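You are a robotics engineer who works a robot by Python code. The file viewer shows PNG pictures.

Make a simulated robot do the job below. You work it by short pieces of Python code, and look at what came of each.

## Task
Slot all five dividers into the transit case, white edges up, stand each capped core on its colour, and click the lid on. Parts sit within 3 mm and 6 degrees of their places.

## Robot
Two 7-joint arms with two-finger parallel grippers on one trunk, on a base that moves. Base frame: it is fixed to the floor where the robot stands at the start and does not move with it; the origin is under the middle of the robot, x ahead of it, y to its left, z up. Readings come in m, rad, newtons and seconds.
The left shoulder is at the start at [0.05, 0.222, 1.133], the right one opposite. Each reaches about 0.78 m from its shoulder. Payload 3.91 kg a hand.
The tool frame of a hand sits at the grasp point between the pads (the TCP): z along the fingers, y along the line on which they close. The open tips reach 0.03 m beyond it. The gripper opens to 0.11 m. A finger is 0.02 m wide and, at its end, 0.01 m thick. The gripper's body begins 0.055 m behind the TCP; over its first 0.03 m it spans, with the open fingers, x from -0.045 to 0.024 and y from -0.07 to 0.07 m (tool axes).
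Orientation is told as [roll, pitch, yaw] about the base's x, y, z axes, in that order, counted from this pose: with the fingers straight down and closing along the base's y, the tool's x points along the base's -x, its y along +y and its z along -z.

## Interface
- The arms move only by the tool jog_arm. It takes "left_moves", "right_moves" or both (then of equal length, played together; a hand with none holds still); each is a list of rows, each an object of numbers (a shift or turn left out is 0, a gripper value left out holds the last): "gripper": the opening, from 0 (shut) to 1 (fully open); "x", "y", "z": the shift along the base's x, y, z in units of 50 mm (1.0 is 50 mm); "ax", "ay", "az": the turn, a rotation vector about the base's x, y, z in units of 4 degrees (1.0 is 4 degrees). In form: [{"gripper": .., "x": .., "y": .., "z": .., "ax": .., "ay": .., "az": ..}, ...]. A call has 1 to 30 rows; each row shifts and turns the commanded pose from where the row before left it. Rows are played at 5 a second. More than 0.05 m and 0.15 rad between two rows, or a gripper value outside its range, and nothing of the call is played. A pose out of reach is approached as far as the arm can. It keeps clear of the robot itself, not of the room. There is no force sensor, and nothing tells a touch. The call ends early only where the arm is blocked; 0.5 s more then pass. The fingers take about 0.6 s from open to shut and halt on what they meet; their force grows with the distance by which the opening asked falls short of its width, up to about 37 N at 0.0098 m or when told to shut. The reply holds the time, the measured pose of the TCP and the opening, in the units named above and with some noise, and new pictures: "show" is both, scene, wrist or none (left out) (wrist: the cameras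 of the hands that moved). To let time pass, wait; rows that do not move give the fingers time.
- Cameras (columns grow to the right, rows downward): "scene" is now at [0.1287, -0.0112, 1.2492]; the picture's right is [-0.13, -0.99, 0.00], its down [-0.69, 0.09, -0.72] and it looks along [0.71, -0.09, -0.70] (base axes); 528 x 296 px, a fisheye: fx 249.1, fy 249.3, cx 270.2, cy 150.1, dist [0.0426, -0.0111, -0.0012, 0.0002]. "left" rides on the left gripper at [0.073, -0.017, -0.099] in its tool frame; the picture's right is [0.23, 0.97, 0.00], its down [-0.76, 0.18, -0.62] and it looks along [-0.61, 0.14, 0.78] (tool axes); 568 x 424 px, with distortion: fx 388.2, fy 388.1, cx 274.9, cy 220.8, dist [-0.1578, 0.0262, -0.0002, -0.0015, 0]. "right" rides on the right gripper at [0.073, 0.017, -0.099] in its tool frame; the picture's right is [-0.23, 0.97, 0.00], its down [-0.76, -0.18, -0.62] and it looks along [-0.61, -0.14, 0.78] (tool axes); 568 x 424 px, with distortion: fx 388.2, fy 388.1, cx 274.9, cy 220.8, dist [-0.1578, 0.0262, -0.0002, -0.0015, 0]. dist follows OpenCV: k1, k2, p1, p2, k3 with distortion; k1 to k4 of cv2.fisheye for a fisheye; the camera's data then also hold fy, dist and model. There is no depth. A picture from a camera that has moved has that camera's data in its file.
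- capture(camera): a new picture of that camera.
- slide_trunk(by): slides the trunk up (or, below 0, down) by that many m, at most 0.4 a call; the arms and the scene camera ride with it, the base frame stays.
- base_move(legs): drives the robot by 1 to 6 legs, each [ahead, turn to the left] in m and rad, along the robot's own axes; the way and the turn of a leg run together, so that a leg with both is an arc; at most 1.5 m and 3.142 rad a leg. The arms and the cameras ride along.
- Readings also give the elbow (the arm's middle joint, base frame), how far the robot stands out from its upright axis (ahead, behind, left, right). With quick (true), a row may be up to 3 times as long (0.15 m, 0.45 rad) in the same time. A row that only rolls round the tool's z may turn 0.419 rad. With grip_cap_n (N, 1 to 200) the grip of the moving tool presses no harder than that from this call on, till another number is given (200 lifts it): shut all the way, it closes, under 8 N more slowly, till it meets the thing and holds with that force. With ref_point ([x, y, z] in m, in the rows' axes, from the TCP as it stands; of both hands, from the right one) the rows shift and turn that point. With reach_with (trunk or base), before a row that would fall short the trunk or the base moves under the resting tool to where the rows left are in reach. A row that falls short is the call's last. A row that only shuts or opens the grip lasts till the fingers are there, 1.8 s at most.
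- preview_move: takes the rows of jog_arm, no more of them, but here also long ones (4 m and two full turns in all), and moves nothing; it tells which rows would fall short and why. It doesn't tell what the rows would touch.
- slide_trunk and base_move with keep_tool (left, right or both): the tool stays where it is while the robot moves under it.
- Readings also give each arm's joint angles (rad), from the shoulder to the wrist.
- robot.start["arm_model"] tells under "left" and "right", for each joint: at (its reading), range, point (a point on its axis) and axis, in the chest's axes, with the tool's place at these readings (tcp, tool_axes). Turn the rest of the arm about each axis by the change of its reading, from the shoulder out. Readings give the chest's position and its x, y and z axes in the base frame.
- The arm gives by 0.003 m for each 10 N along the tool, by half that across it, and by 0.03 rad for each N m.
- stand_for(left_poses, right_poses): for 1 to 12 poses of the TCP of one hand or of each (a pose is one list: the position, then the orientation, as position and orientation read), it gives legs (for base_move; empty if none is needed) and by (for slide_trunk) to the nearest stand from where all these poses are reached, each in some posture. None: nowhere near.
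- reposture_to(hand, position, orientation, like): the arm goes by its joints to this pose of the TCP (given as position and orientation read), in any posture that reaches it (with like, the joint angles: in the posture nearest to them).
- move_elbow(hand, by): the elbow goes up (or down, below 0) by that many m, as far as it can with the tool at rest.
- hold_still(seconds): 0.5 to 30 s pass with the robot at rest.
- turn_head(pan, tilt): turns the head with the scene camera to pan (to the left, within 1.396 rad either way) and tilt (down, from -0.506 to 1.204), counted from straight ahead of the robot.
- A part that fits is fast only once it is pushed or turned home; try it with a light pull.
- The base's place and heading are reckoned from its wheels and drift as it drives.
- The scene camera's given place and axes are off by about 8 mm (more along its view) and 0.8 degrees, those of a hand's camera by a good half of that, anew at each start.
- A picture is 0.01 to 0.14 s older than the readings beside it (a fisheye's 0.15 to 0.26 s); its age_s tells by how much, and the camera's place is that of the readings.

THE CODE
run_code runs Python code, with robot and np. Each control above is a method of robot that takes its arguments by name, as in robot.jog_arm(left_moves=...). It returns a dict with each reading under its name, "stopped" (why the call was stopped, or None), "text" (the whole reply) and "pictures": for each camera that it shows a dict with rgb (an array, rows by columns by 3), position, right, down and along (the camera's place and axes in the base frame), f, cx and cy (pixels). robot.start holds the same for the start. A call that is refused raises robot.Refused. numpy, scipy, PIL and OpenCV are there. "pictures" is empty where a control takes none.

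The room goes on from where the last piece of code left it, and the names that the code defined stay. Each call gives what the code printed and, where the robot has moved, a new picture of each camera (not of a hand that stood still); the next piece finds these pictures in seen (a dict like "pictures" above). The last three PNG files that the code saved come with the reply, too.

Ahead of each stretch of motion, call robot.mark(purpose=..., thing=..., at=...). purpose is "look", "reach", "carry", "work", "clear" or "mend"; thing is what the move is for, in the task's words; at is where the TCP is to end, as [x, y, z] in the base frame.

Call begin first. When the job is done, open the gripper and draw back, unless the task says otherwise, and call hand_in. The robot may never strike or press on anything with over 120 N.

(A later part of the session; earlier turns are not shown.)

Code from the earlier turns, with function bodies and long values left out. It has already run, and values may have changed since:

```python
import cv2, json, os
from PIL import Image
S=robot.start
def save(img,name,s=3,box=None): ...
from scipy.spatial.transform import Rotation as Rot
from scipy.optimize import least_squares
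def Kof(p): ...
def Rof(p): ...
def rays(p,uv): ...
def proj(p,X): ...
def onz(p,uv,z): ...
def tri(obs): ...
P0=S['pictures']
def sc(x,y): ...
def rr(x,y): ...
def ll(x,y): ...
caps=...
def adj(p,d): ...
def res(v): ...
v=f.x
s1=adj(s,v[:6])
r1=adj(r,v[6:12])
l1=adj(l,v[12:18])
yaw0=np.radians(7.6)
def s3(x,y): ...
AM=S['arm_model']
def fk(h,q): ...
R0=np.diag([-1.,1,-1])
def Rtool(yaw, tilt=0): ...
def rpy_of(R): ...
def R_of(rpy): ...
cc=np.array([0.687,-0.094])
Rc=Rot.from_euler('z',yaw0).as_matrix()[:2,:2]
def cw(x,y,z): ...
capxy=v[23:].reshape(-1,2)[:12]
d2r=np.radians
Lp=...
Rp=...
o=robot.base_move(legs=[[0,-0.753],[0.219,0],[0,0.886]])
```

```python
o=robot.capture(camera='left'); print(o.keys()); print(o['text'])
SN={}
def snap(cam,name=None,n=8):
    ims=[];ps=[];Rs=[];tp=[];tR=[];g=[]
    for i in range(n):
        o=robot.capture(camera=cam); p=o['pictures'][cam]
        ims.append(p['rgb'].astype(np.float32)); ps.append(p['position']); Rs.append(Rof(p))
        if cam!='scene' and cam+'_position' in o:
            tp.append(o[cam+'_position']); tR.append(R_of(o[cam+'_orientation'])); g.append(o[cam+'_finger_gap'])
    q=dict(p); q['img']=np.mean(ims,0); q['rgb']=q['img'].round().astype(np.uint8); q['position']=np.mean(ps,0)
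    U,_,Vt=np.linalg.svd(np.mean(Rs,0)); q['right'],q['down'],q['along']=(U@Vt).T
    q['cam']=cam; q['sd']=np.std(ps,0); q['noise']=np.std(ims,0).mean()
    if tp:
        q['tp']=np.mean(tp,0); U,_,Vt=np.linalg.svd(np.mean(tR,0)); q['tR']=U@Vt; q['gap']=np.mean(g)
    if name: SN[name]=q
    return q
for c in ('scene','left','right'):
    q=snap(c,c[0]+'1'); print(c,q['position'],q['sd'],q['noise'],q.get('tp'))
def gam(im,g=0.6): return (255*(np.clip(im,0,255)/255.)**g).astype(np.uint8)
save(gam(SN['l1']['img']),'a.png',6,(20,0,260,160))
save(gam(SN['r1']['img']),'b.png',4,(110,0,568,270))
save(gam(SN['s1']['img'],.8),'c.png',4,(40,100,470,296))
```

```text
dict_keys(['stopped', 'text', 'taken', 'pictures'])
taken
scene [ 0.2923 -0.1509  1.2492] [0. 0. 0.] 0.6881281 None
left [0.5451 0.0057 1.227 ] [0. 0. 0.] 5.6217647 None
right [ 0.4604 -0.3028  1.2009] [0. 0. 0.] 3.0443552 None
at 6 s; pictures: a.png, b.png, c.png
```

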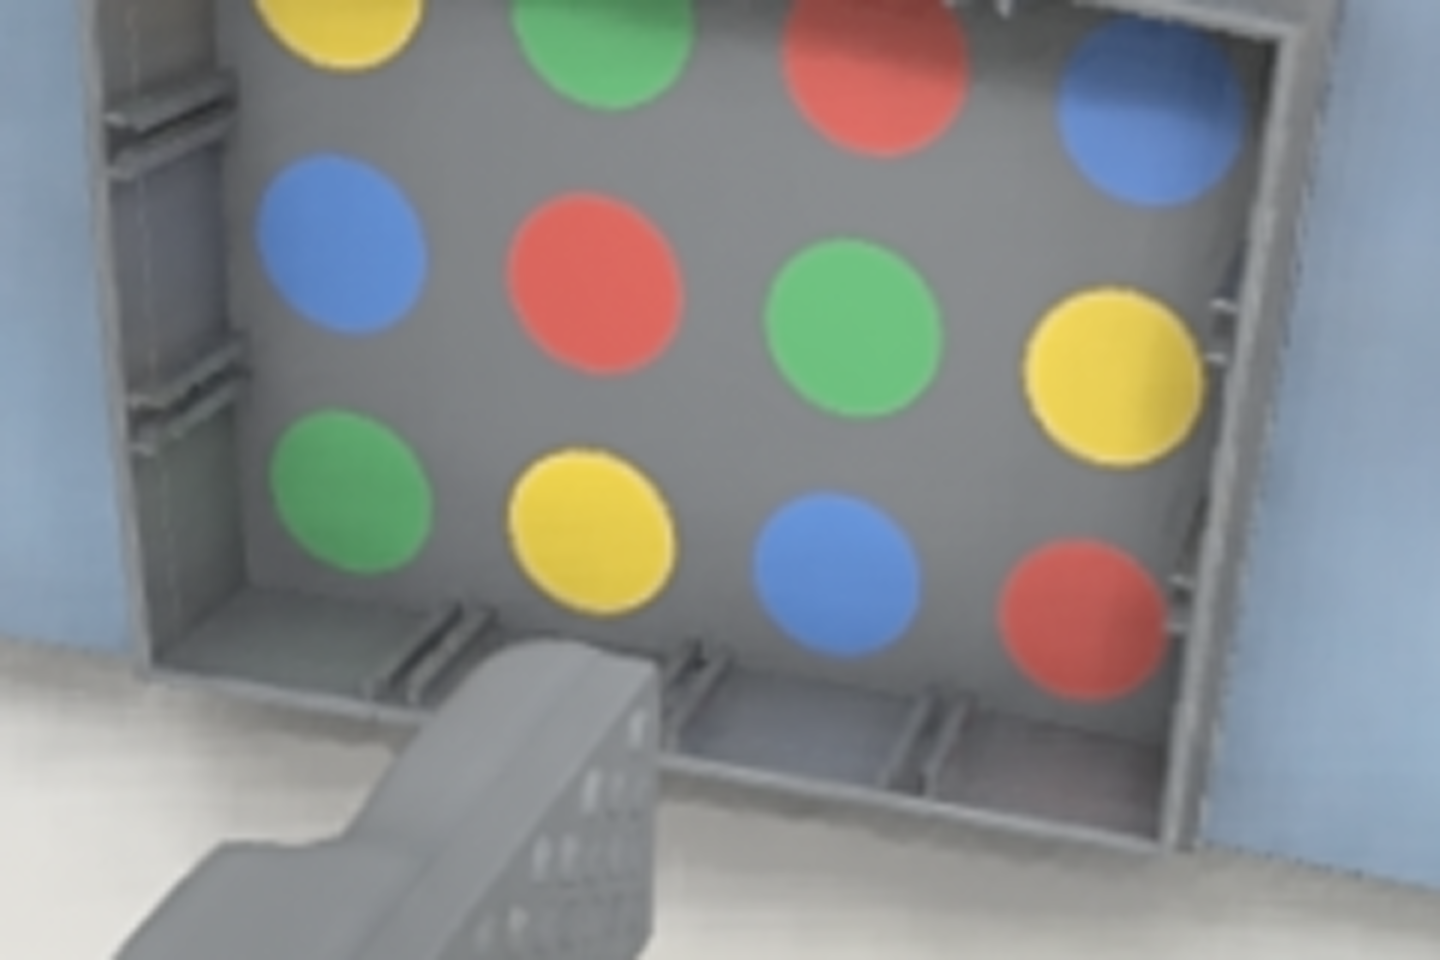

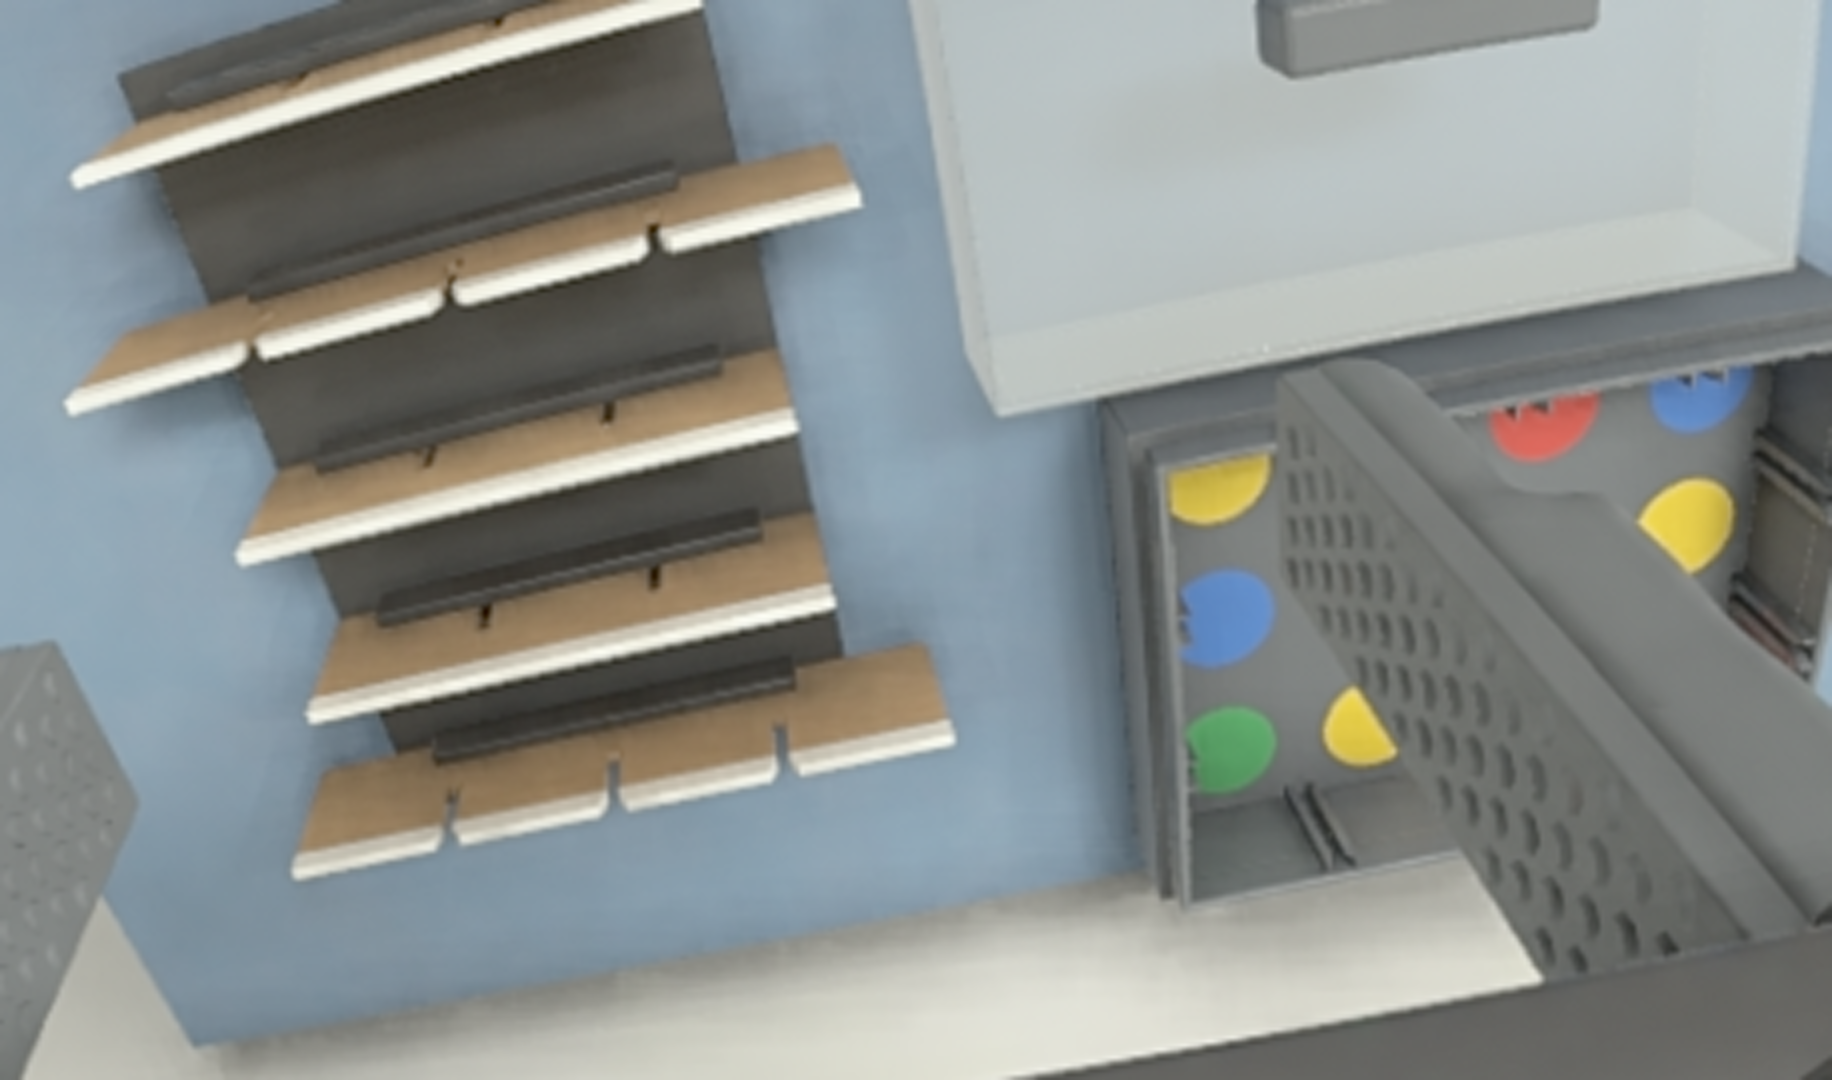

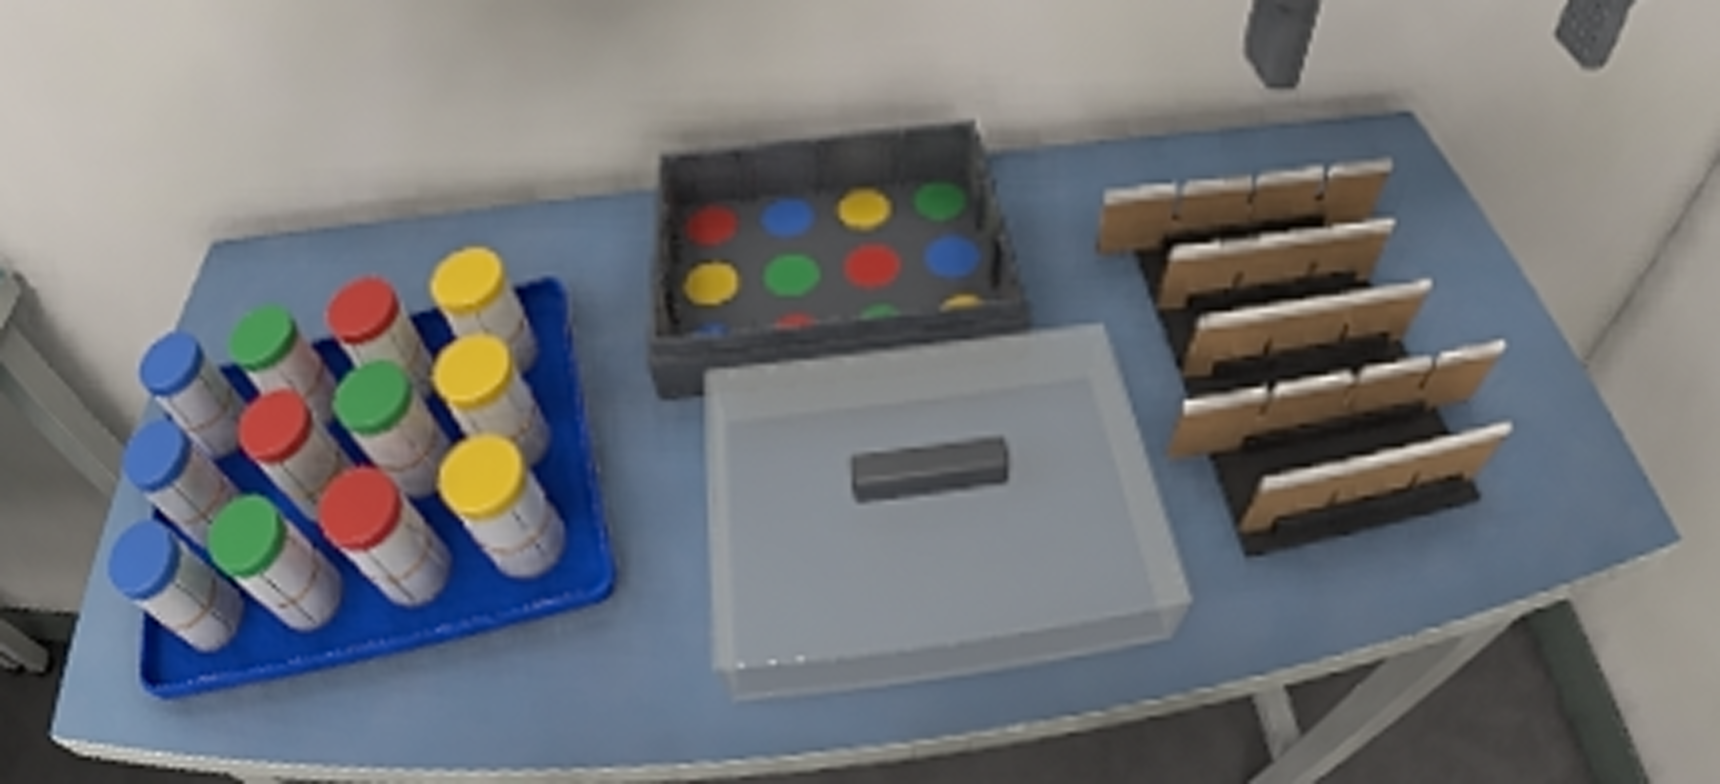

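```python
from scipy.ndimage import map_coordinates, gaussian_filter
for k,c in (('s0','scene'),('l0','left'),('r0','right')):
    q=dict(P0[c]); q['img']=q['rgb'].astype(np.float32); q['cam']=c
    U,_,Vt=np.linalg.svd(Rof(q)); q['right'],q['down'],q['along']=(U@Vt).T
    SN[k]=q
CAL={'scene':v[:6].copy(),'right':v[6:12].copy(),'left':v[12:18].copy()}
def cam(k):
    q=SN[k] if isinstance(k,str) else k
    return adj(q,CAL[q['cam']]+q.get('dv',np.zeros(6)))
def samp(img,uv):
    uv=np.asarray(uv); sh=uv.shape[:-1]; u=uv.reshape(-1,2)
    if img.ndim==2: return map_coordinates(img,[u[:,1],u[:,0]],order=1,mode='nearest').reshape(sh)
    return np.stack([map_coordinates(img[...,i],[u[:,1],u[:,0]],order=1,mode='nearest') for i in range(3)],-1).reshape(*sh,3)
def chroma(a,c):
    R_,G_,B_=a[...,0],a[...,1],a[...,2]
    return {'R':R_-(G_+B_)/2,'G':G_-(R_+B_)/2,'B':B_-R_,'Y':(R_+G_)/2-B_}[c]
def blobs(q,c,minA=40):
    hsv=cv2.cvtColor(q['rgb'],cv2.COLOR_RGB2HSV); H,Sa,V=hsv[...,0].astype(int),hsv[...,1],hsv[...,2]
    m={'R':((H<8)|(H>170))&(Sa>110),'Y':(H>20)&(H<34)&(Sa>130),'G':(H>55)&(H<80)&(Sa>90),'B':(H>103)&(H<114)&(Sa>130)}[c]&(V>50)
    n,lab,st,ce=cv2.connectedComponentsWithStats(m.astype(np.uint8))
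    return [(ce[i],st[i,4]) for i in range(1,n) if st[i,4]>=minA]
def circ(p,c,ctr,r0,span=0.005,fixr=False,N=72,iters=3,tol=0.0006,thr=18):
    """fit a level circle near ctr (3d) by radial chroma edges; gives centre, radius, inlier share, rms"""
    ctr=np.array(ctr,float); r=r0; H,W=p['img'].shape[:2]
    for it in range(iters):
        an=np.arange(N)*2*np.pi/N; rs=r+np.linspace(-span,span,41)
        P=ctr+np.stack([np.cos(an)[:,None]*rs,np.sin(an)[:,None]*rs,0*an[:,None]*rs],-1)
        uv=proj(p,P.reshape(-1,3)).reshape(N,-1,2); a=chroma(samp(p['img'],uv),c)
        ok=(uv[...,0].min(1)>1)&(uv[...,0].max(1)<W-2)&(uv[...,1].min(1)>1)&(uv[...,1].max(1)<H-2)
        E=[]
        for i in np.where(ok)[0]:
            hi=a[i,:5].mean(); lo=a[i,-5:].mean()
            if hi-lo<thr or hi<thr: continue
            m=(hi+lo)/2; j=np.where((a[i,:-1]>=m)&(a[i,1:]<m))[0]
            if len(j)==0: continue
            j=j[0]; t=(a[i,j]-m)/(a[i,j]-a[i,j+1]); E.append(P[i,j]*(1-t)+P[i,j+1]*t)
        if len(E)<12: return None
        E=np.array(E)[:,:2]
        fn=lambda x:np.linalg.norm(E-x[:2],axis=1)-(r0 if fixr else x[2])
        f=least_squares(fn,np.r_[ctr[:2],r],loss='cauchy',f_scale=tol/2,x_scale=1e-3)
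        ctr[:2]=f.x[:2]; r=r0 if fixr else f.x[2]; e=fn(f.x); span=max(span*0.7,0.003)
    inl=np.abs(e)<tol
    return ctr,r,inl.sum()/N,e[inl].std() if inl.any() else 1
# colours of the spots: [row near..far][column left..right]
COL=['BRGY','YGRB','RBYG']
for k in ('l1','r1','s1','l0','r0','s0'):
    p=cam(k); print(k)
    for c in 'RGBY':
        for ce,A in blobs(p,c):
            X=onz(p,ce,0.802)[0]
            if abs(X[0]-.687)<.09 and abs(X[1]+.094)<.12:
                o=circ(p,c,X,0.016)
                if o: print('  ',c,o[0],round(o[1],4),round(o[2],2),round(o[3]*1000,2))
```

```text
l1
   R [ 0.6395 -0.0773  0.802 ] 0.016 0.64 0.04
   R [ 0.6933 -0.1188  0.802 ] 0.016 1.0 0.04
   R [ 0.7285 -0.0174  0.802 ] 0.016 1.0 0.05
   G [ 0.6456 -0.125   0.802 ] 0.016 0.51 0.04
   G [ 0.687  -0.0712  0.802 ] 0.016 1.0 0.03
   G [ 0.7471 -0.1602  0.802 ] 0.016 1.0 0.04
   B [ 0.6333 -0.0297  0.802 ] 0.0159 0.86 0.07
   B [ 0.6995 -0.1664  0.802 ] 0.016 1.0 0.03
   B [ 0.7347 -0.065   0.802 ] 0.016 1.0 0.04
   Y [ 0.6522 -0.1726  0.802 ] 0.0159 0.38 0.03
   Y [ 0.6808 -0.0236  0.802 ] 0.016 1.0 0.03
   Y [ 0.7409 -0.1126  0.802 ] 0.016 1.0 0.04
r1
   R [ 0.6377 -0.0787  0.802 ] 0.016 0.57 0.09
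   G [ 0.7447 -0.1618  0.802 ] 0.0158 0.75 0.1
   B [ 0.6322 -0.0311  0.802 ] 0.0155 0.57 0.1
   B [ 0.6973 -0.1679  0.802 ] 0.016 0.81 0.06
   Y [ 0.652  -0.1725  0.802 ] 0.0138 0.56 0.29
   Y [ 0.6789 -0.0253  0.802 ] 0.0159 0.68 0.12
   Y [ 0.739  -0.1149  0.802 ] 0.0156 0.56 0.09
s1
   R [ 0.7277 -0.0175  0.802 ] 0.0158 1.0 0.06
   R [ 0.6917 -0.1195  0.802 ] 0.0159 1.0 0.06
   G [ 0.7453 -0.1611  0.802 ] 0.0159 0.89 0.09
   G [ 0.6858 -0.0714  0.802 ] 0.0159 1.0 0.07
   B [ 0.7336 -0.0653  0.802 ] 0.0159 1.0 0.06
   B [ 0.6979 -0.1676  0.802 ] 0.0159 1.0 0.07
   Y [ 0.7399 -0.1133  0.802 ] 0.0159 1.0 0.06
   Y [ 0.6798 -0.0237  0.802 ] 0.0157 1.0 0.06
l0
   R [ 0.64   -0.0792  0.802 ] 0.0118 0.56 0.25
   R [ 0.6879 -0.1204  0.802 ] 0.0138 0.5 0.11
   R [ 0.7255 -0.0154  0.802 ] 0.016 0.67 0.11
   G [ 0.6434 -0.1235  0.802 ] 0.0157 0.58 0.12
   B [ 0.6969 -0.165   0.802 ] 0.0161 1.0 0.05
   Y [ 0.6497 -0.1714  0.802 ] 0.0159 0.43 0.13
r0
   R [ 0.689  -0.1195  0.802 ] 0.016 1.0 0.04
   G [ 0.6828 -0.0718  0.802 ] 0.016 1.0 0.05
   B [ 0.695  -0.1671  0.802 ] 0.0159 0.88 0.17
   Y [ 0.6767 -0.0242  0.802 ] 0.016 1.0 0.05
s0
   R [ 0.7242 -0.0153  0.802 ] 0.0157 1.0 0.09
   R [ 0.6891 -0.1177  0.802 ] 0.0158 1.0 0.07
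   G [ 0.7434 -0.1591  0.802 ] 0.0157 0.69 0.07
   G [ 0.6829 -0.0698  0.802 ] 0.0158 1.0 0.08
   B [ 0.7309 -0.0631  0.802 ] 0.0158 1.0 0.09
   B [ 0.6951 -0.165   0.802 ] 0.0156 1.0 0.09
   Y [ 0.7373 -0.1109  0.802 ] 0.0158 1.0 0.07
   Y [ 0.6766 -0.0217  0.802 ] 0.0158 1.0 0.11
at 6 s; pictures: none, as the robot has not moved
```

```python
CASE=dict(x=0.690,y=-0.095,z=0.802,yaw=np.radians(7.42),pitch=0.048)
def cpt(x,y,z=0,C=None):
    C=C or CASE; c,s_=np.cos(C['yaw']),np.sin(C['yaw'])
    return np.array([C['x']+c*x-s_*y,C['y']+s_*x+c*y,C['z']+z])
def spot(i,j,C=None):
    C=C or CASE
    return cpt((i-1)*C['pitch'],(1.5-j)*C['pitch'],0,C)
CAPC=[c for c,a,b in caps]; CAPXY=capxy.copy()+[0.003,-0.001]; CAPZ=0.871
OBS={}
def observe(k,spots=True,capsee=True,minin=0.55,verbose=True):
    p=cam(k); O=[]
    if spots:
      for i in range(3):
        for j in range(4):
            X=spot(i,j)
            if (X-p['position'])@p['along']<0.03: continue
            o=circ(p,COL[i][j],X,0.016,span=0.007,tol=0.0004)
            if o and o[2]>=minin and abs(o[1]-0.016)<0.0005 and o[3]<(0.00016 if p['cam']=='scene' else 0.00011):
                O.append(('spot',(i,j),proj(p,o[0])[0],o[2]))
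    if capsee:
      for n in range(12):
        X=np.r_[CAPXY[n],CAPZ]
        if (X-p['position'])@p['along']<0.03: continue
        o=capfit(p,CAPC[n],X)
        if o: O.append(('cap',n,proj(p,o[0])[0],o[2]))
    OBS[k]=O
    if verbose: print(k,[(a,b) for a,b,c,d in O])
CAPR=0.0195; CAPH=0.007
def capfit(p,c,X,r=None,free=False,N=90):
    """silhouette of a cap (short cylinder): top rim on the far side, bottom rim on the near side"""
    r=r or CAPR; X=np.array(X,float); H,W=p['img'].shape[:2]; h=CAPH; span=0.007
    if c=='B': fn_c=lambda a:a[...,1]*0+np.minimum(a[...,2]-a[...,0],(a[...,1]-45)*2.5)
    else: fn_c=lambda a:chroma(a,c) if c!='R' and c!='Y' else np.maximum(chroma(a,c),0)
    for it in range(3):
        an=np.arange(N)*2*np.pi/N; nv=np.c_[np.cos(an),np.sin(an),0*an]
        near=np.einsum('ij,ij->i',nv,p['position']-(X+r*nv))>0
        rs=r+np.linspace(-span,span,41)
        P=X+nv[:,None,:]*rs[None,:,None]; P[near,:,2]-=h
        uv=proj(p,P.reshape(-1,3)).reshape(N,-1,2); a=np.maximum(fn_c(samp(p['img'],uv)),0)
        ok=(uv[...,0].min(1)>1)&(uv[...,0].max(1)<W-2)&(uv[...,1].min(1)>1)&(uv[...,1].max(1)<H-2)
        E=[];nr=[]
        for i in np.where(ok)[0]:
            hi=a[i,8:14].mean(); lo=a[i,-5:].mean()
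            if hi-lo<25: continue
            m=(hi+lo)/2; j=np.where((a[i,:-1]>=m)&(a[i,1:]<m))[0]
            if len(j)==0: continue
            j=j[-1]; t=(a[i,j]-m)/(a[i,j]-a[i,j+1]); E.append(uv[i,j]*(1-t)+uv[i,j+1]*t); nr.append(near[i])
        if len(E)<30: return None
        d=rays(p,E); nr=np.array(nr)
        def fn(x):
            rr_,hh=(x[2],x[3]) if free else (r,h)
            z=X[2]-nr*hh; Q=p['position']+d*((z-p['position'][2])/d[:,2])[:,None]
            return np.linalg.norm(Q[:,:2]-x[:2],axis=1)-rr_
        f=least_squares(fn,np.r_[X[:2],r,h],loss='cauchy',f_scale=0.0003,x_scale=1e-3); X[:2]=f.x[:2]; e=fn(f.x); span=0.004
        if free: r,h=f.x[2:]
    inl=np.abs(e)<0.0006
    if inl.sum()/N<0.5: return None
    return X,(r,h),inl.sum()/N,e[inl].std()
for k in ('l0','l1'):
    for n in range(12):
        o=capfit(cam(k),CAPC[n],np.r_[CAPXY[n],CAPZ],free=True)
        if o: print(k,n,CAPC[n],o[0],np.round(o[1],4),round(o[2],2),round(o[3]*1e3,2))
```

```text
l0 0 Y [0.5052 0.0522 0.871 ] [0.0198 0.0085] 1.0 0.13
l0 1 R [0.484 0.111 0.871] [0.0199 0.0075] 1.0 0.07
l0 2 G [0.4626 0.1697 0.871 ] [0.02   0.0052] 1.0 0.12
l0 3 B [0.4414 0.2283 0.871 ] [0.0206 0.0061] 0.89 0.21
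l0 4 Y [0.5639 0.0734 0.871 ] [0.0198 0.0091] 1.0 0.18
l0 5 G [0.5459 0.1254 0.871 ] [0.02   0.0069] 1.0 0.15
l0 6 R [0.5252 0.1782 0.871 ] [0.0197 0.0094] 1.0 0.14
l0 7 B [0.5003 0.2496 0.871 ] [0.0204 0.0101] 0.92 0.21
l0 8 Y [0.6229 0.0945 0.871 ] [0.0198 0.0096] 1.0 0.11
l0 9 R [0.6015 0.1533 0.871 ] [0.0199 0.0085] 1.0 0.13
l0 10 G [0.5807 0.2123 0.871 ] [0.0198 0.0092] 0.99 0.18
l0 11 B [0.5588 0.2706 0.871 ] [0.0204 0.0087] 0.84 0.18
l1 5 G [0.5489 0.1235 0.871 ] [0.0202 0.0028] 0.52 0.08
l1 6 R [0.5279 0.1762 0.871 ] [0.0203 0.0029] 0.56 0.09
l1 7 B [0.504  0.2477 0.871 ] [0.0203 0.009 ] 0.62 0.18
l1 8 Y [0.6256 0.0926 0.871 ] [0.0199 0.008 ] 0.98 0.2
l1 9 R [0.6045 0.1516 0.871 ] [0.02   0.0073] 1.0 0.14
l1 10 G [0.5834 0.2105 0.871 ] [0.0199 0.0065] 1.0 0.19
l1 11 B [0.5626 0.2694 0.871 ] [0.0202 0.0101] 0.72 0.24
at 6 s; pictures: none, as the robot has not moved
```

```python
CAPR=0.020; CAPH=0.008
DRIFT=np.zeros(3)
def cam(k,CALx=None,dv=None,drift=None):
    q=SN[k] if isinstance(k,str) else k
    C=CALx or CAL
    p=adj(q,C[q['cam']]+(q.get('dv',np.zeros(6)) if dv is None else dv))
    if q.get('stand0'):
        d=DRIFT if drift is None else drift; Rz=Rot.from_euler('z',d[2]).as_matrix(); c0=np.array([0.69,-0.095,0])
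        p['position']=Rz@(p['position']-c0)+c0+[d[0],d[1],0]
        for a in ('right','down','along'): p[a]=Rz@p[a]
    return p
for k in ('s0','l0','r0'): SN[k]['stand0']=True
for k in ('s0','l0','r0','s1','l1','r1'): observe(k)
EXTRA=[]   # functions of (CAL dict, cams dict) -> residuals
def BA(keys=None,sp=0.0004,sr=0.0008,verbose=True,fixpitch=True):
    global CAL,CASE,CAPXY,CAPZ,DRIFT,COV
    keys=keys or list(OBS); names=['scene','right','left']
    x0=np.r_[np.concatenate([CAL[n] for n in names]),CASE['x'],CASE['y'],CASE['z'],CASE['yaw'],CASE['pitch'],DRIFT,CAPZ,CAPXY.ravel(),np.concatenate([SN[k].get('dv',np.zeros(6)) for k in keys])]
    cx0=CAPXY.ravel().copy()
    def un(x):
        return {n:x[6*i:6*i+6] for i,n in enumerate(names)},dict(zip(['x','y','z','yaw','pitch'],x[18:23])),x[23:26],x[26],x[27:51].reshape(12,2),x[51:].reshape(-1,6)
    def res(x,parts=False):
        C,CS,dr,cz,cxy,dv=un(x); out=[]; per={}; cams={}
        for k,d in zip(keys,dv):
            p=cams[k]=cam(k,C,d,dr)
            if not OBS[k]: continue
            X=[spot(*b,CS) if a=='spot' else np.r_[cxy[b],cz] for a,b,_,_ in OBS[k]]
            sg=np.array([(0.12 if a=='spot' else 0.35)*(1 if w>.9 else 2.5)*(1.3 if p['cam']=='scene' else 1) for a,b,_,w in OBS[k]])
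            e=proj(p,X)-np.array([o[2] for o in OBS[k]]); per[k]=e; out.append((e/sg[:,None]).ravel())
        out+= [x[:6]/[.005,.005,.008,.008,.008,.008],x[6:18]/([.003,.003,.004,.005,.005,.005]*2),dr/[.005,.005,.01],(dv/([sp]*3+[sr]*3)).ravel(),[(CS['pitch']-.048)/(1e-5 if fixpitch else 0.002)],(cxy.ravel()-cx0)/.02]
        for e in EXTRA: out.append(e(C,cams,CS))
        return per if parts else np.concatenate(out)
    f=least_squares(res,x0,x_scale=1e-3,loss='soft_l1',f_scale=2.0)
    C,CS,dr,cz,cxy,dv=un(f.x); CAL={n:C[n].copy() for n in C}; CASE=CS; DRIFT=dr.copy(); CAPZ=cz; CAPXY=cxy.copy()
    for k,d in zip(keys,dv): SN[k]['dv']=d.copy()
    COV=np.linalg.pinv(f.jac.T@f.jac); sd=np.sqrt(np.diag(COV))
    if verbose:
        for i,n in enumerate(names): print(n,CAL[n]*1e3,'+-',np.round(sd[6*i:6*i+6]*1e3,1))
        print('case',{a:round(float(b),5) for a,b in CASE.items()},np.degrees(CASE['yaw']),'+-',sd[18:23]*1e3); print('drift',DRIFT,'capz',CAPZ,sd[26])
        per=res(f.x,True)
        for k,d in zip(keys,dv): print(k,'rms',np.round(np.sqrt((per[k]**2).mean()),2) if k in per else None,'dv',np.round(d*1e3,2))
BA(fixpitch=False)
for k in list(OBS): observe(k,verbose=False)
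BA()
```

```text
s0 [('spot', (1, 0)), ('spot', (1, 1)), ('spot', (1, 2)), ('spot', (1, 3)), ('spot', (2, 0)), ('spot', (2, 1)), ('spot', (2, 2)), ('spot', (2, 3)), ('cap', 0), ('cap', 1), ('cap', 2), ('cap', 4), ('cap', 5), ('cap', 6), ('cap', 8), ('cap', 9), ('cap', 10)]
l0 [('spot', (1, 3)), ('spot', (2, 0)), ('cap', 0), ('cap', 1), ('cap', 2), ('cap', 3), ('cap', 4), ('cap', 5), ('cap', 6), ('cap', 7), ('cap', 8), ('cap', 9), ('cap', 10), ('cap', 11)]
r0 [('spot', (1, 0)), ('spot', (1, 1)), ('spot', (1, 2)), ('spot', (1, 3))]
s1 [('spot', (1, 0)), ('spot', (1, 1)), ('spot', (1, 2)), ('spot', (1, 3)), ('spot', (2, 0)), ('spot', (2, 1)), ('spot', (2, 2)), ('spot', (2, 3)), ('cap', 0), ('cap', 1), ('cap', 2), ('cap', 3), ('cap', 4), ('cap', 5), ('cap', 6), ('cap', 8), ('cap', 9), ('cap', 10), ('cap', 11)]
l1 [('spot', (0, 0)), ('spot', (0, 1)), ('spot', (1, 0)), ('spot', (1, 1)), ('spot', (1, 2)), ('spot', (1, 3)), ('spot', (2, 0)), ('spot', (2, 1)), ('spot', (2, 2)), ('spot', (2, 3)), ('cap', 5), ('cap', 6), ('cap', 8), ('cap', 9), ('cap', 10)]
r1 [('spot', (0, 0)), ('spot', (1, 0)), ('spot', (1, 3)), ('spot', (2, 3))]
scene [-2.1944 -0.0603  6.6202 -7.5657 -4.0239 12.9369] +- [2.9 3.  3.6 3.6 3.9 3.2]
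right [-1.6287  1.6696  4.8704 -0.3196 -1.8905  2.0947] +- [2.8 2.4 3.4 3.5 4.  3.1]
left [ 2.2715 -1.2176 -6.194   0.8645  1.4539 -1.7117] +- [2.3 2.3 3.4 2.8 2.9 3. ]
case {'x': 0.68889, 'y': -0.09526, 'z': 0.80145, 'yaw': 0.12822, 'pitch': 0.04812} 7.34635193950357 +- [3.4235 2.2245 5.5359 3.6556 0.5067]
drift [ 0.0023 -0.0015 -0.0018] capz 0.8714999810476614 0.004864582356796957
s0 rms 0.16 dv [ 0.06  0.09  0.01 -0.29  0.16  0.1 ]
l0 rms 0.1 dv [-0.07  0.09  0.1  -0.24  0.11 -0.09]
r0 rms 0.03 dv [ 0.07 -0.13  0.04  0.3   0.12 -0.07]
s1 rms 0.19 dv [-0.07 -0.09  0.01  0.22 -0.2  -0.  ]
l1 rms 0.11 dv [ 0.11 -0.11 -0.15  0.27 -0.07  0.05]
r1 rms 0.1 dv [-0.1   0.16  0.01 -0.31 -0.17  0.12]
scene [-2.6104  0.2695  7.2116 -6.1776 -3.5908 12.5279] +- [2.8 2.8 3.3 3.5 3.8 3.2]
right [-1.2322  1.7222  4.8167 -0.2272 -1.4981  2.0311] +- [2.3 2.4 3.4 3.5 3.8 3.1]
left [ 2.0095 -1.1368 -6.3777  1.3292  1.6012 -1.3711] +- [2.2 2.2 3.3 2.8 2.9 3. ]
case {'x': 0.68833, 'y': -0.09525, 'z': 0.8026, 'yaw': 0.12804, 'pitch': 0.048} 7.335874896555847 +- [2.5711 2.1956 3.0395 3.6255 0.01  ]
drift [ 0.0029 -0.0019 -0.0021] capz 0.872900258263144 0.003107756906290423
s0 rms 0.16 dv [ 0.09  0.05  0.02 -0.21  0.23  0.15]
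l0 rms 0.09 dv [-0.07  0.08  0.09 -0.21  0.15 -0.06]
r0 rms 0.03 dv [ 0.08 -0.16  0.02  0.35  0.17 -0.12]
s1 rms 0.19 dv [-0.1  -0.05 -0.01  0.15 -0.27 -0.05]
l1 rms 0.12 dv [ 0.1  -0.1  -0.15  0.24 -0.11  0.02]
r1 rms 0.1 dv [-0.11  0.19  0.02 -0.35 -0.2   0.17]
at 6 s; pictures: none, as the robot has not moved
```

```python
def rect(p,O,U,V,ur,vr,res,g=0.7,grid=0.01,lab=0.02,gain=1.0):
    us=np.arange(ur[0],ur[1],res*np.sign(ur[1]-ur[0])); vs=np.arange(vr[0],vr[1],res*np.sign(vr[1]-vr[0]))
    P=np.array(O)+us[None,:,None]*np.array(U)+vs[:,None,None]*np.array(V)
    c=(P.reshape(-1,3)-p['position'])@Rof(p)
    uv=proj(p,P.reshape(-1,3))
    if p['model']!='fisheye': uv[(c[:,2]<0.01)|(np.hypot(c[:,0],c[:,1])>1.3*c[:,2])]=-100
    uv=uv.reshape(len(vs),len(us),2).astype(np.float32)
    im=gam(cv2.remap(p['img'],uv[...,0],uv[...,1],cv2.INTER_CUBIC)*gain,g).copy()
    if grid:
        for arr,ax in ((us,0),(vs,1)):
            for t in np.arange(np.ceil(arr.min()/grid),np.floor(arr.max()/grid)+1):
                i=int(round(abs(t*grid-arr[0])/res)); big=abs(t*grid/lab-round(t*grid/lab))<1e-6
                L=14 if big else 7
                if ax==0:
                    cv2.line(im,(i,0),(i,L),(255,0,255),1); cv2.line(im,(i,len(vs)-L),(i,len(vs)),(255,0,255),1)
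                    if big: cv2.putText(im,'%d'%round(t*grid*1e3),(i-10,28),0,.4,(255,0,255),1)
                else:
                    cv2.line(im,(0,i),(L,i),(255,0,255),1); cv2.line(im,(len(us)-L,i),(len(us),i),(255,0,255),1)
                    if big: cv2.putText(im,'%d'%round(t*grid*1e3),(16,i+4),0,.4,(255,0,255),1)
    return im
def cax():
    c,s_=np.cos(CASE['yaw']),np.sin(CASE['yaw']); return np.array([c,s_,0]),np.array([-s_,c,0]),np.array([0,0,1.])
def tocase(X):
    X=np.array(X,float).reshape(-1,3)-cpt(0,0); return X@np.array(cax()).T
def top(k,z,xr,yr,res,**kw):
    ex,ey,ez=cax(); return rect(cam(k),cpt(0,0,z),ey,ex,(yr[1],yr[0]),(xr[1],xr[0]),res,**kw)
def out(name,*ims,axis=0):
    if axis==0:
        w=max(i.shape[1] for i in ims); ims=[np.pad(i,((0,4),(0,w-i.shape[1]),(0,0))) for i in ims]
    else:
        h=max(i.shape[0] for i in ims); ims=[np.pad(i,((0,h-i.shape[0]),(0,4),(0,0))) for i in ims]
    Image.fromarray(np.concatenate(ims,axis)).save(name)
out('a.png',*[top(k,-CASE['z'],(-.05,.25),(-.95,1.45),0.0015,g=.5,grid=.02,lab=.1) for k in ('s0','s1','l0','l1')])
out('b.png',*[top(k,-0.003,(.03,.14),(-.47,.5),0.0006,g=.8,grid=.01,lab=.05) for k in ('s0','s1','l0','l1','r1')])
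```

```text
at 6 s; pictures: a.png, b.png
```

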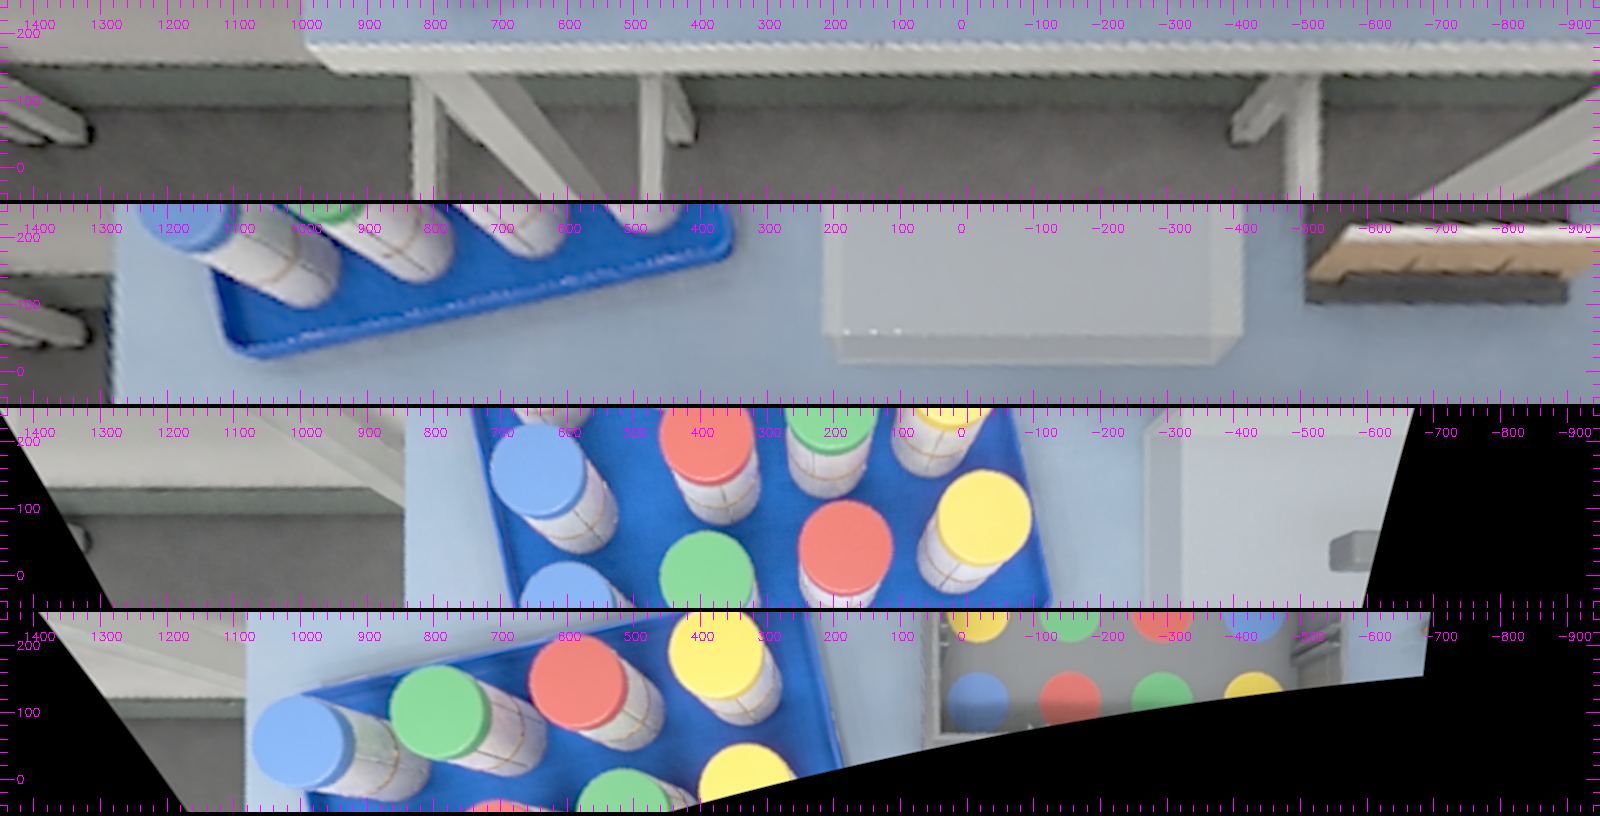

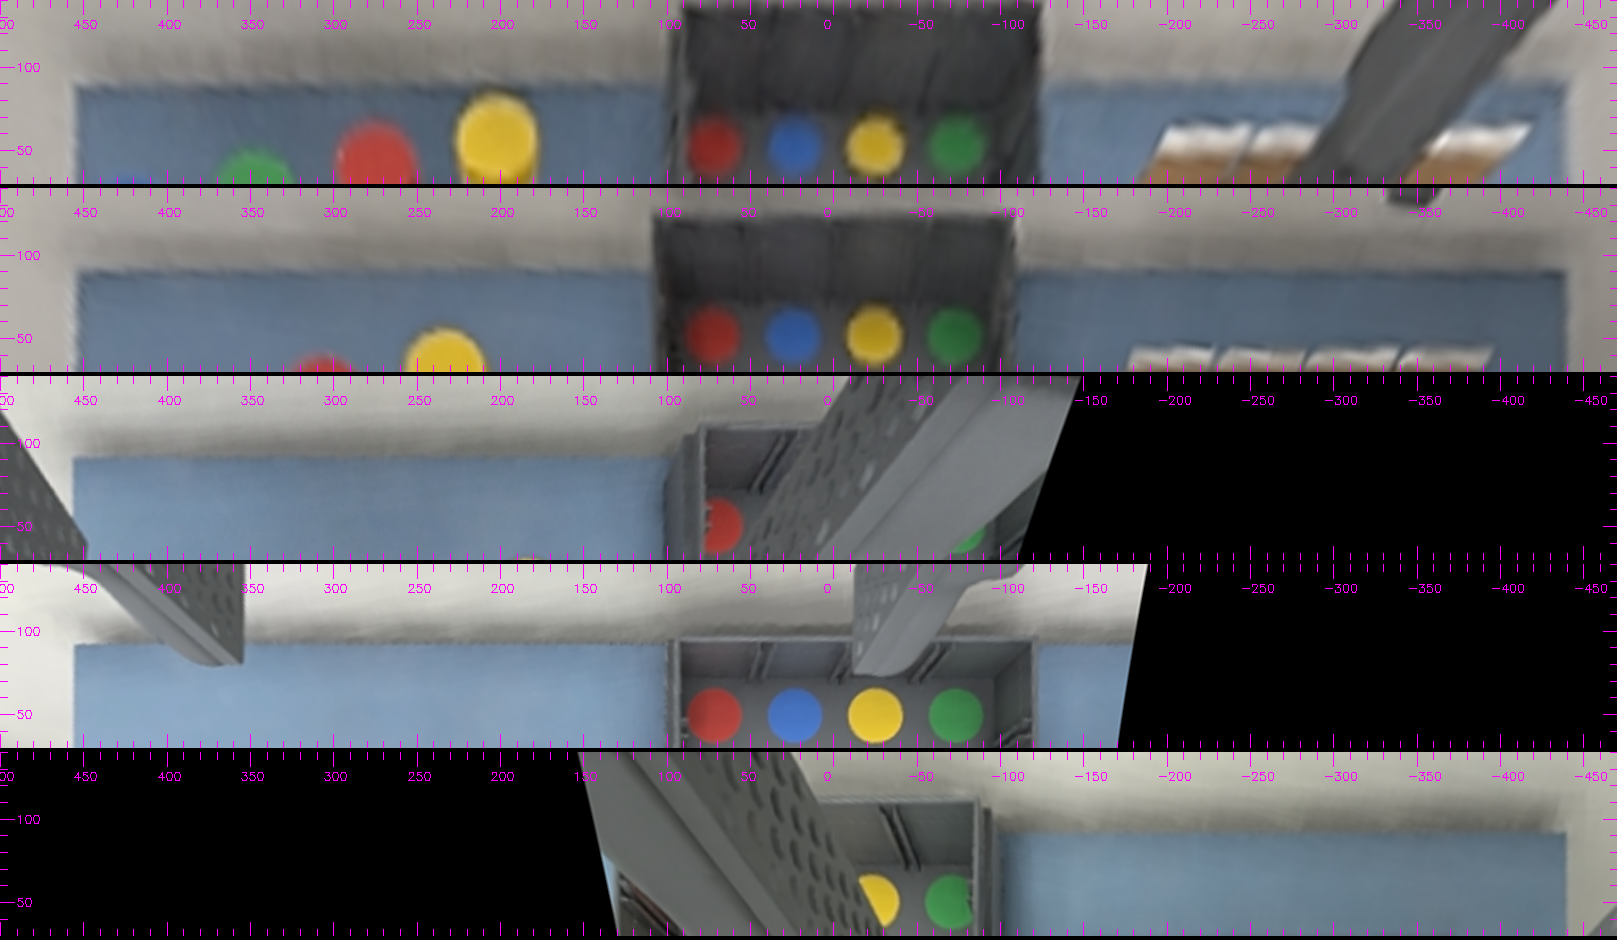

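```python
MOUNT={}
for h,k0,k1 in (('left','l0','l1'),('right','r0','r1')):
    a=[]
    for k,pos,ori in ((k0,S[h+'_position'],S[h+'_orientation']),(k1,{'left':[0.6157,0.0316,1.1291],'right':[0.5351,-0.3136,1.1037]}[h],{'left':[0.001,-0.002,0.117],'right':[0.001,0.001,0.117]}[h])):
        R=R_of(ori); SN[k]['tp']=np.array(pos); SN[k]['tR']=R
        print(h,R.T@(SN[k]['position']-pos),(R.T@Rof(SN[k])).T.ravel())
p=cam('s1')
def draw(im,p,segs,box,s,col=(255,0,0)):
    for a,b in segs:
        uv=proj(p,np.linspace(a,b,10)); uv=((uv-box[:2]+.5)*s-.5)
        cv2.polylines(im,[np.round(uv*16).astype(np.int32)],False,col,1,cv2.LINE_AA,4)
def crop(p,box,s,g=.7,gain=1):
    x0,y0,x1,y1=box; return gam(cv2.resize(p['img'][y0:y1,x0:x1],None,fx=s,fy=s,interpolation=cv2.INTER_CUBIC)*gain,g).copy()
def boxsegs(lo,hi,T=lambda x:x):
    import itertools
    V=[np.array(c) for c in itertools.product(*zip(lo,hi))]
    return [(T(a),T(b)) for i,a in enumerate(V) for b in V[i+1:] if (a!=b).sum()==1]
ims=[]
for k,box in (('l1',(60,0,210,100)),('r1',(335,0,528,135))):
    im=crop(p,box,6); T=lambda x:SN[k]['tp']+SN[k]['tR']@x
    draw(im,p,boxsegs((-.045,-.07,-.085),(.024,.07,-.055),T),np.array(box),6)
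    draw(im,p,boxsegs((-.01,.055,-.055),(.01,.065,.03),T)+boxsegs((-.01,-.065,-.055),(.01,-.055,.03),T),np.array(box),6,(0,255,0))
    ims.append(im)
out('a.png',ims[0]); out('b.png',ims[1])
```

```text
left [ 0.074  -0.0154 -0.0983] [ 0.2271  0.9739 -0.     -0.7615  0.1775 -0.6234 -0.6071  0.1416  0.7819]
left [ 0.0729 -0.0174 -0.0981] [ 0.2264  0.974  -0.0002 -0.7618  0.1769 -0.6232 -0.607   0.1412  0.7821]
right [ 0.0721  0.0187 -0.0973] [-0.2262  0.9741 -0.0012 -0.761  -0.1775 -0.624  -0.608  -0.1402  0.7815]
right [ 0.073   0.0195 -0.0971] [-0.2285  0.9735  0.0008 -0.7613 -0.1781 -0.6234 -0.6068 -0.1431  0.7819]
at 6 s; pictures: a.png, b.png
```

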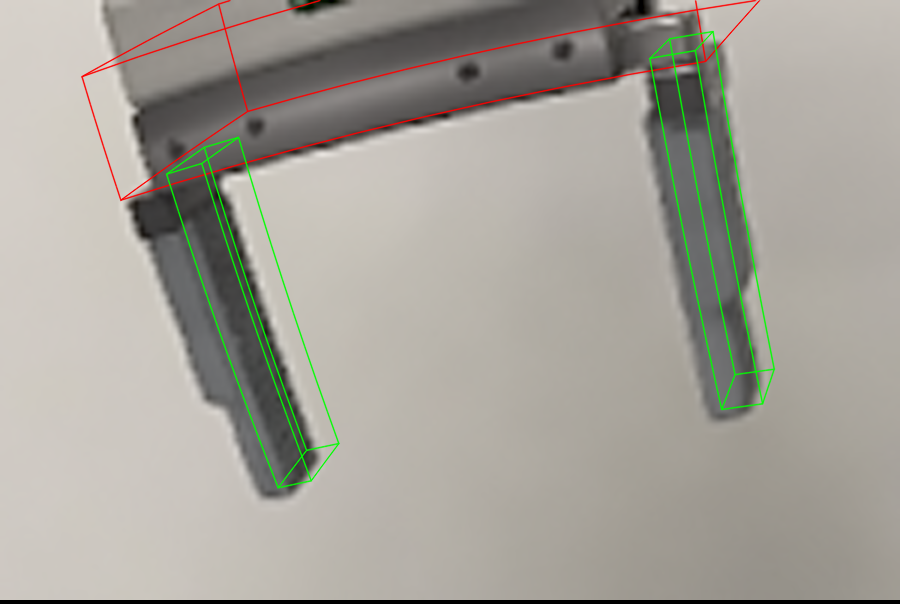

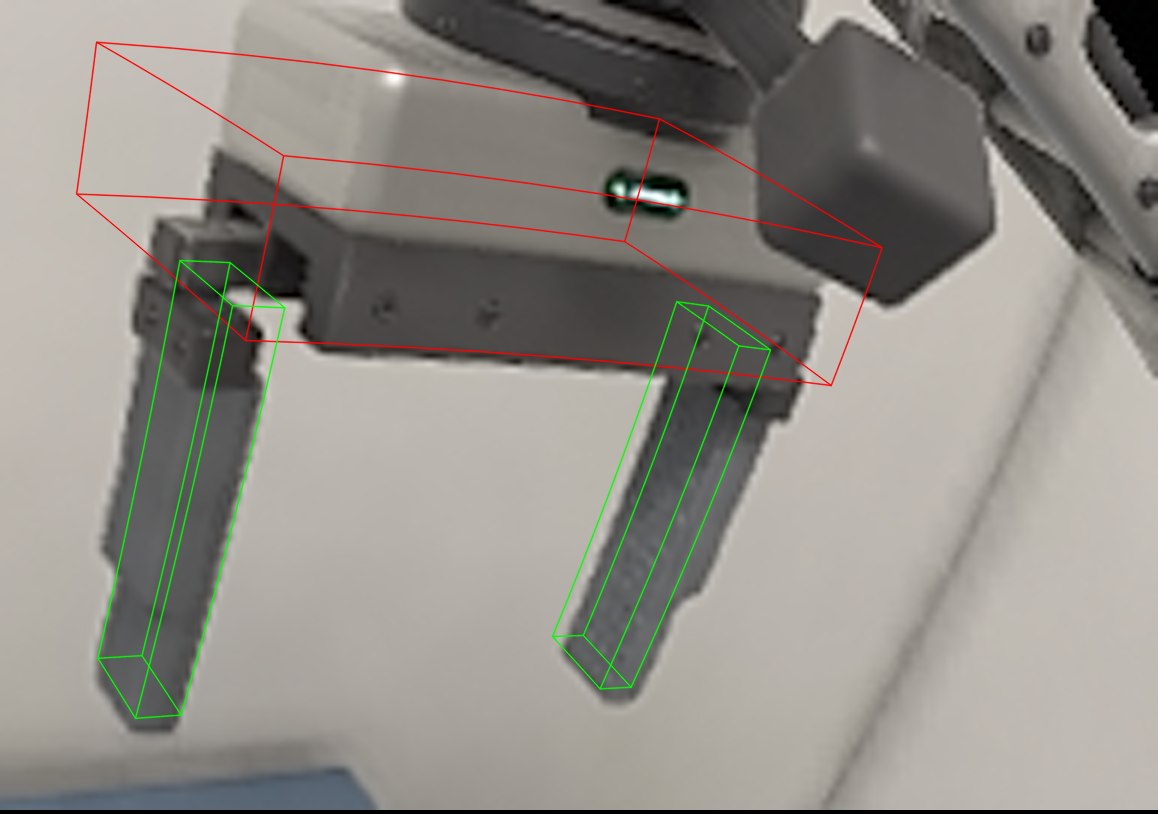

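```python
zt_=0.0465
out('a.png',*[top(k,zt_,(-.23,.03),(-.37,-.14),0.0004,g=.7) for k in ('r1','r0','s1')],axis=1)
out('b.png',*[top(k,0.045,(-.09,.09),(-.115,.115),0.00028,g=.55) for k in ('l1','r1')],axis=1)
out('c.png',*[top(k,0.045,(-.09,.09),(-.115,.115),0.00028,g=.55) for k in ('s1','r0')],axis=1)
```

```text
at 6 s; pictures: a.png, b.png, c.png
```

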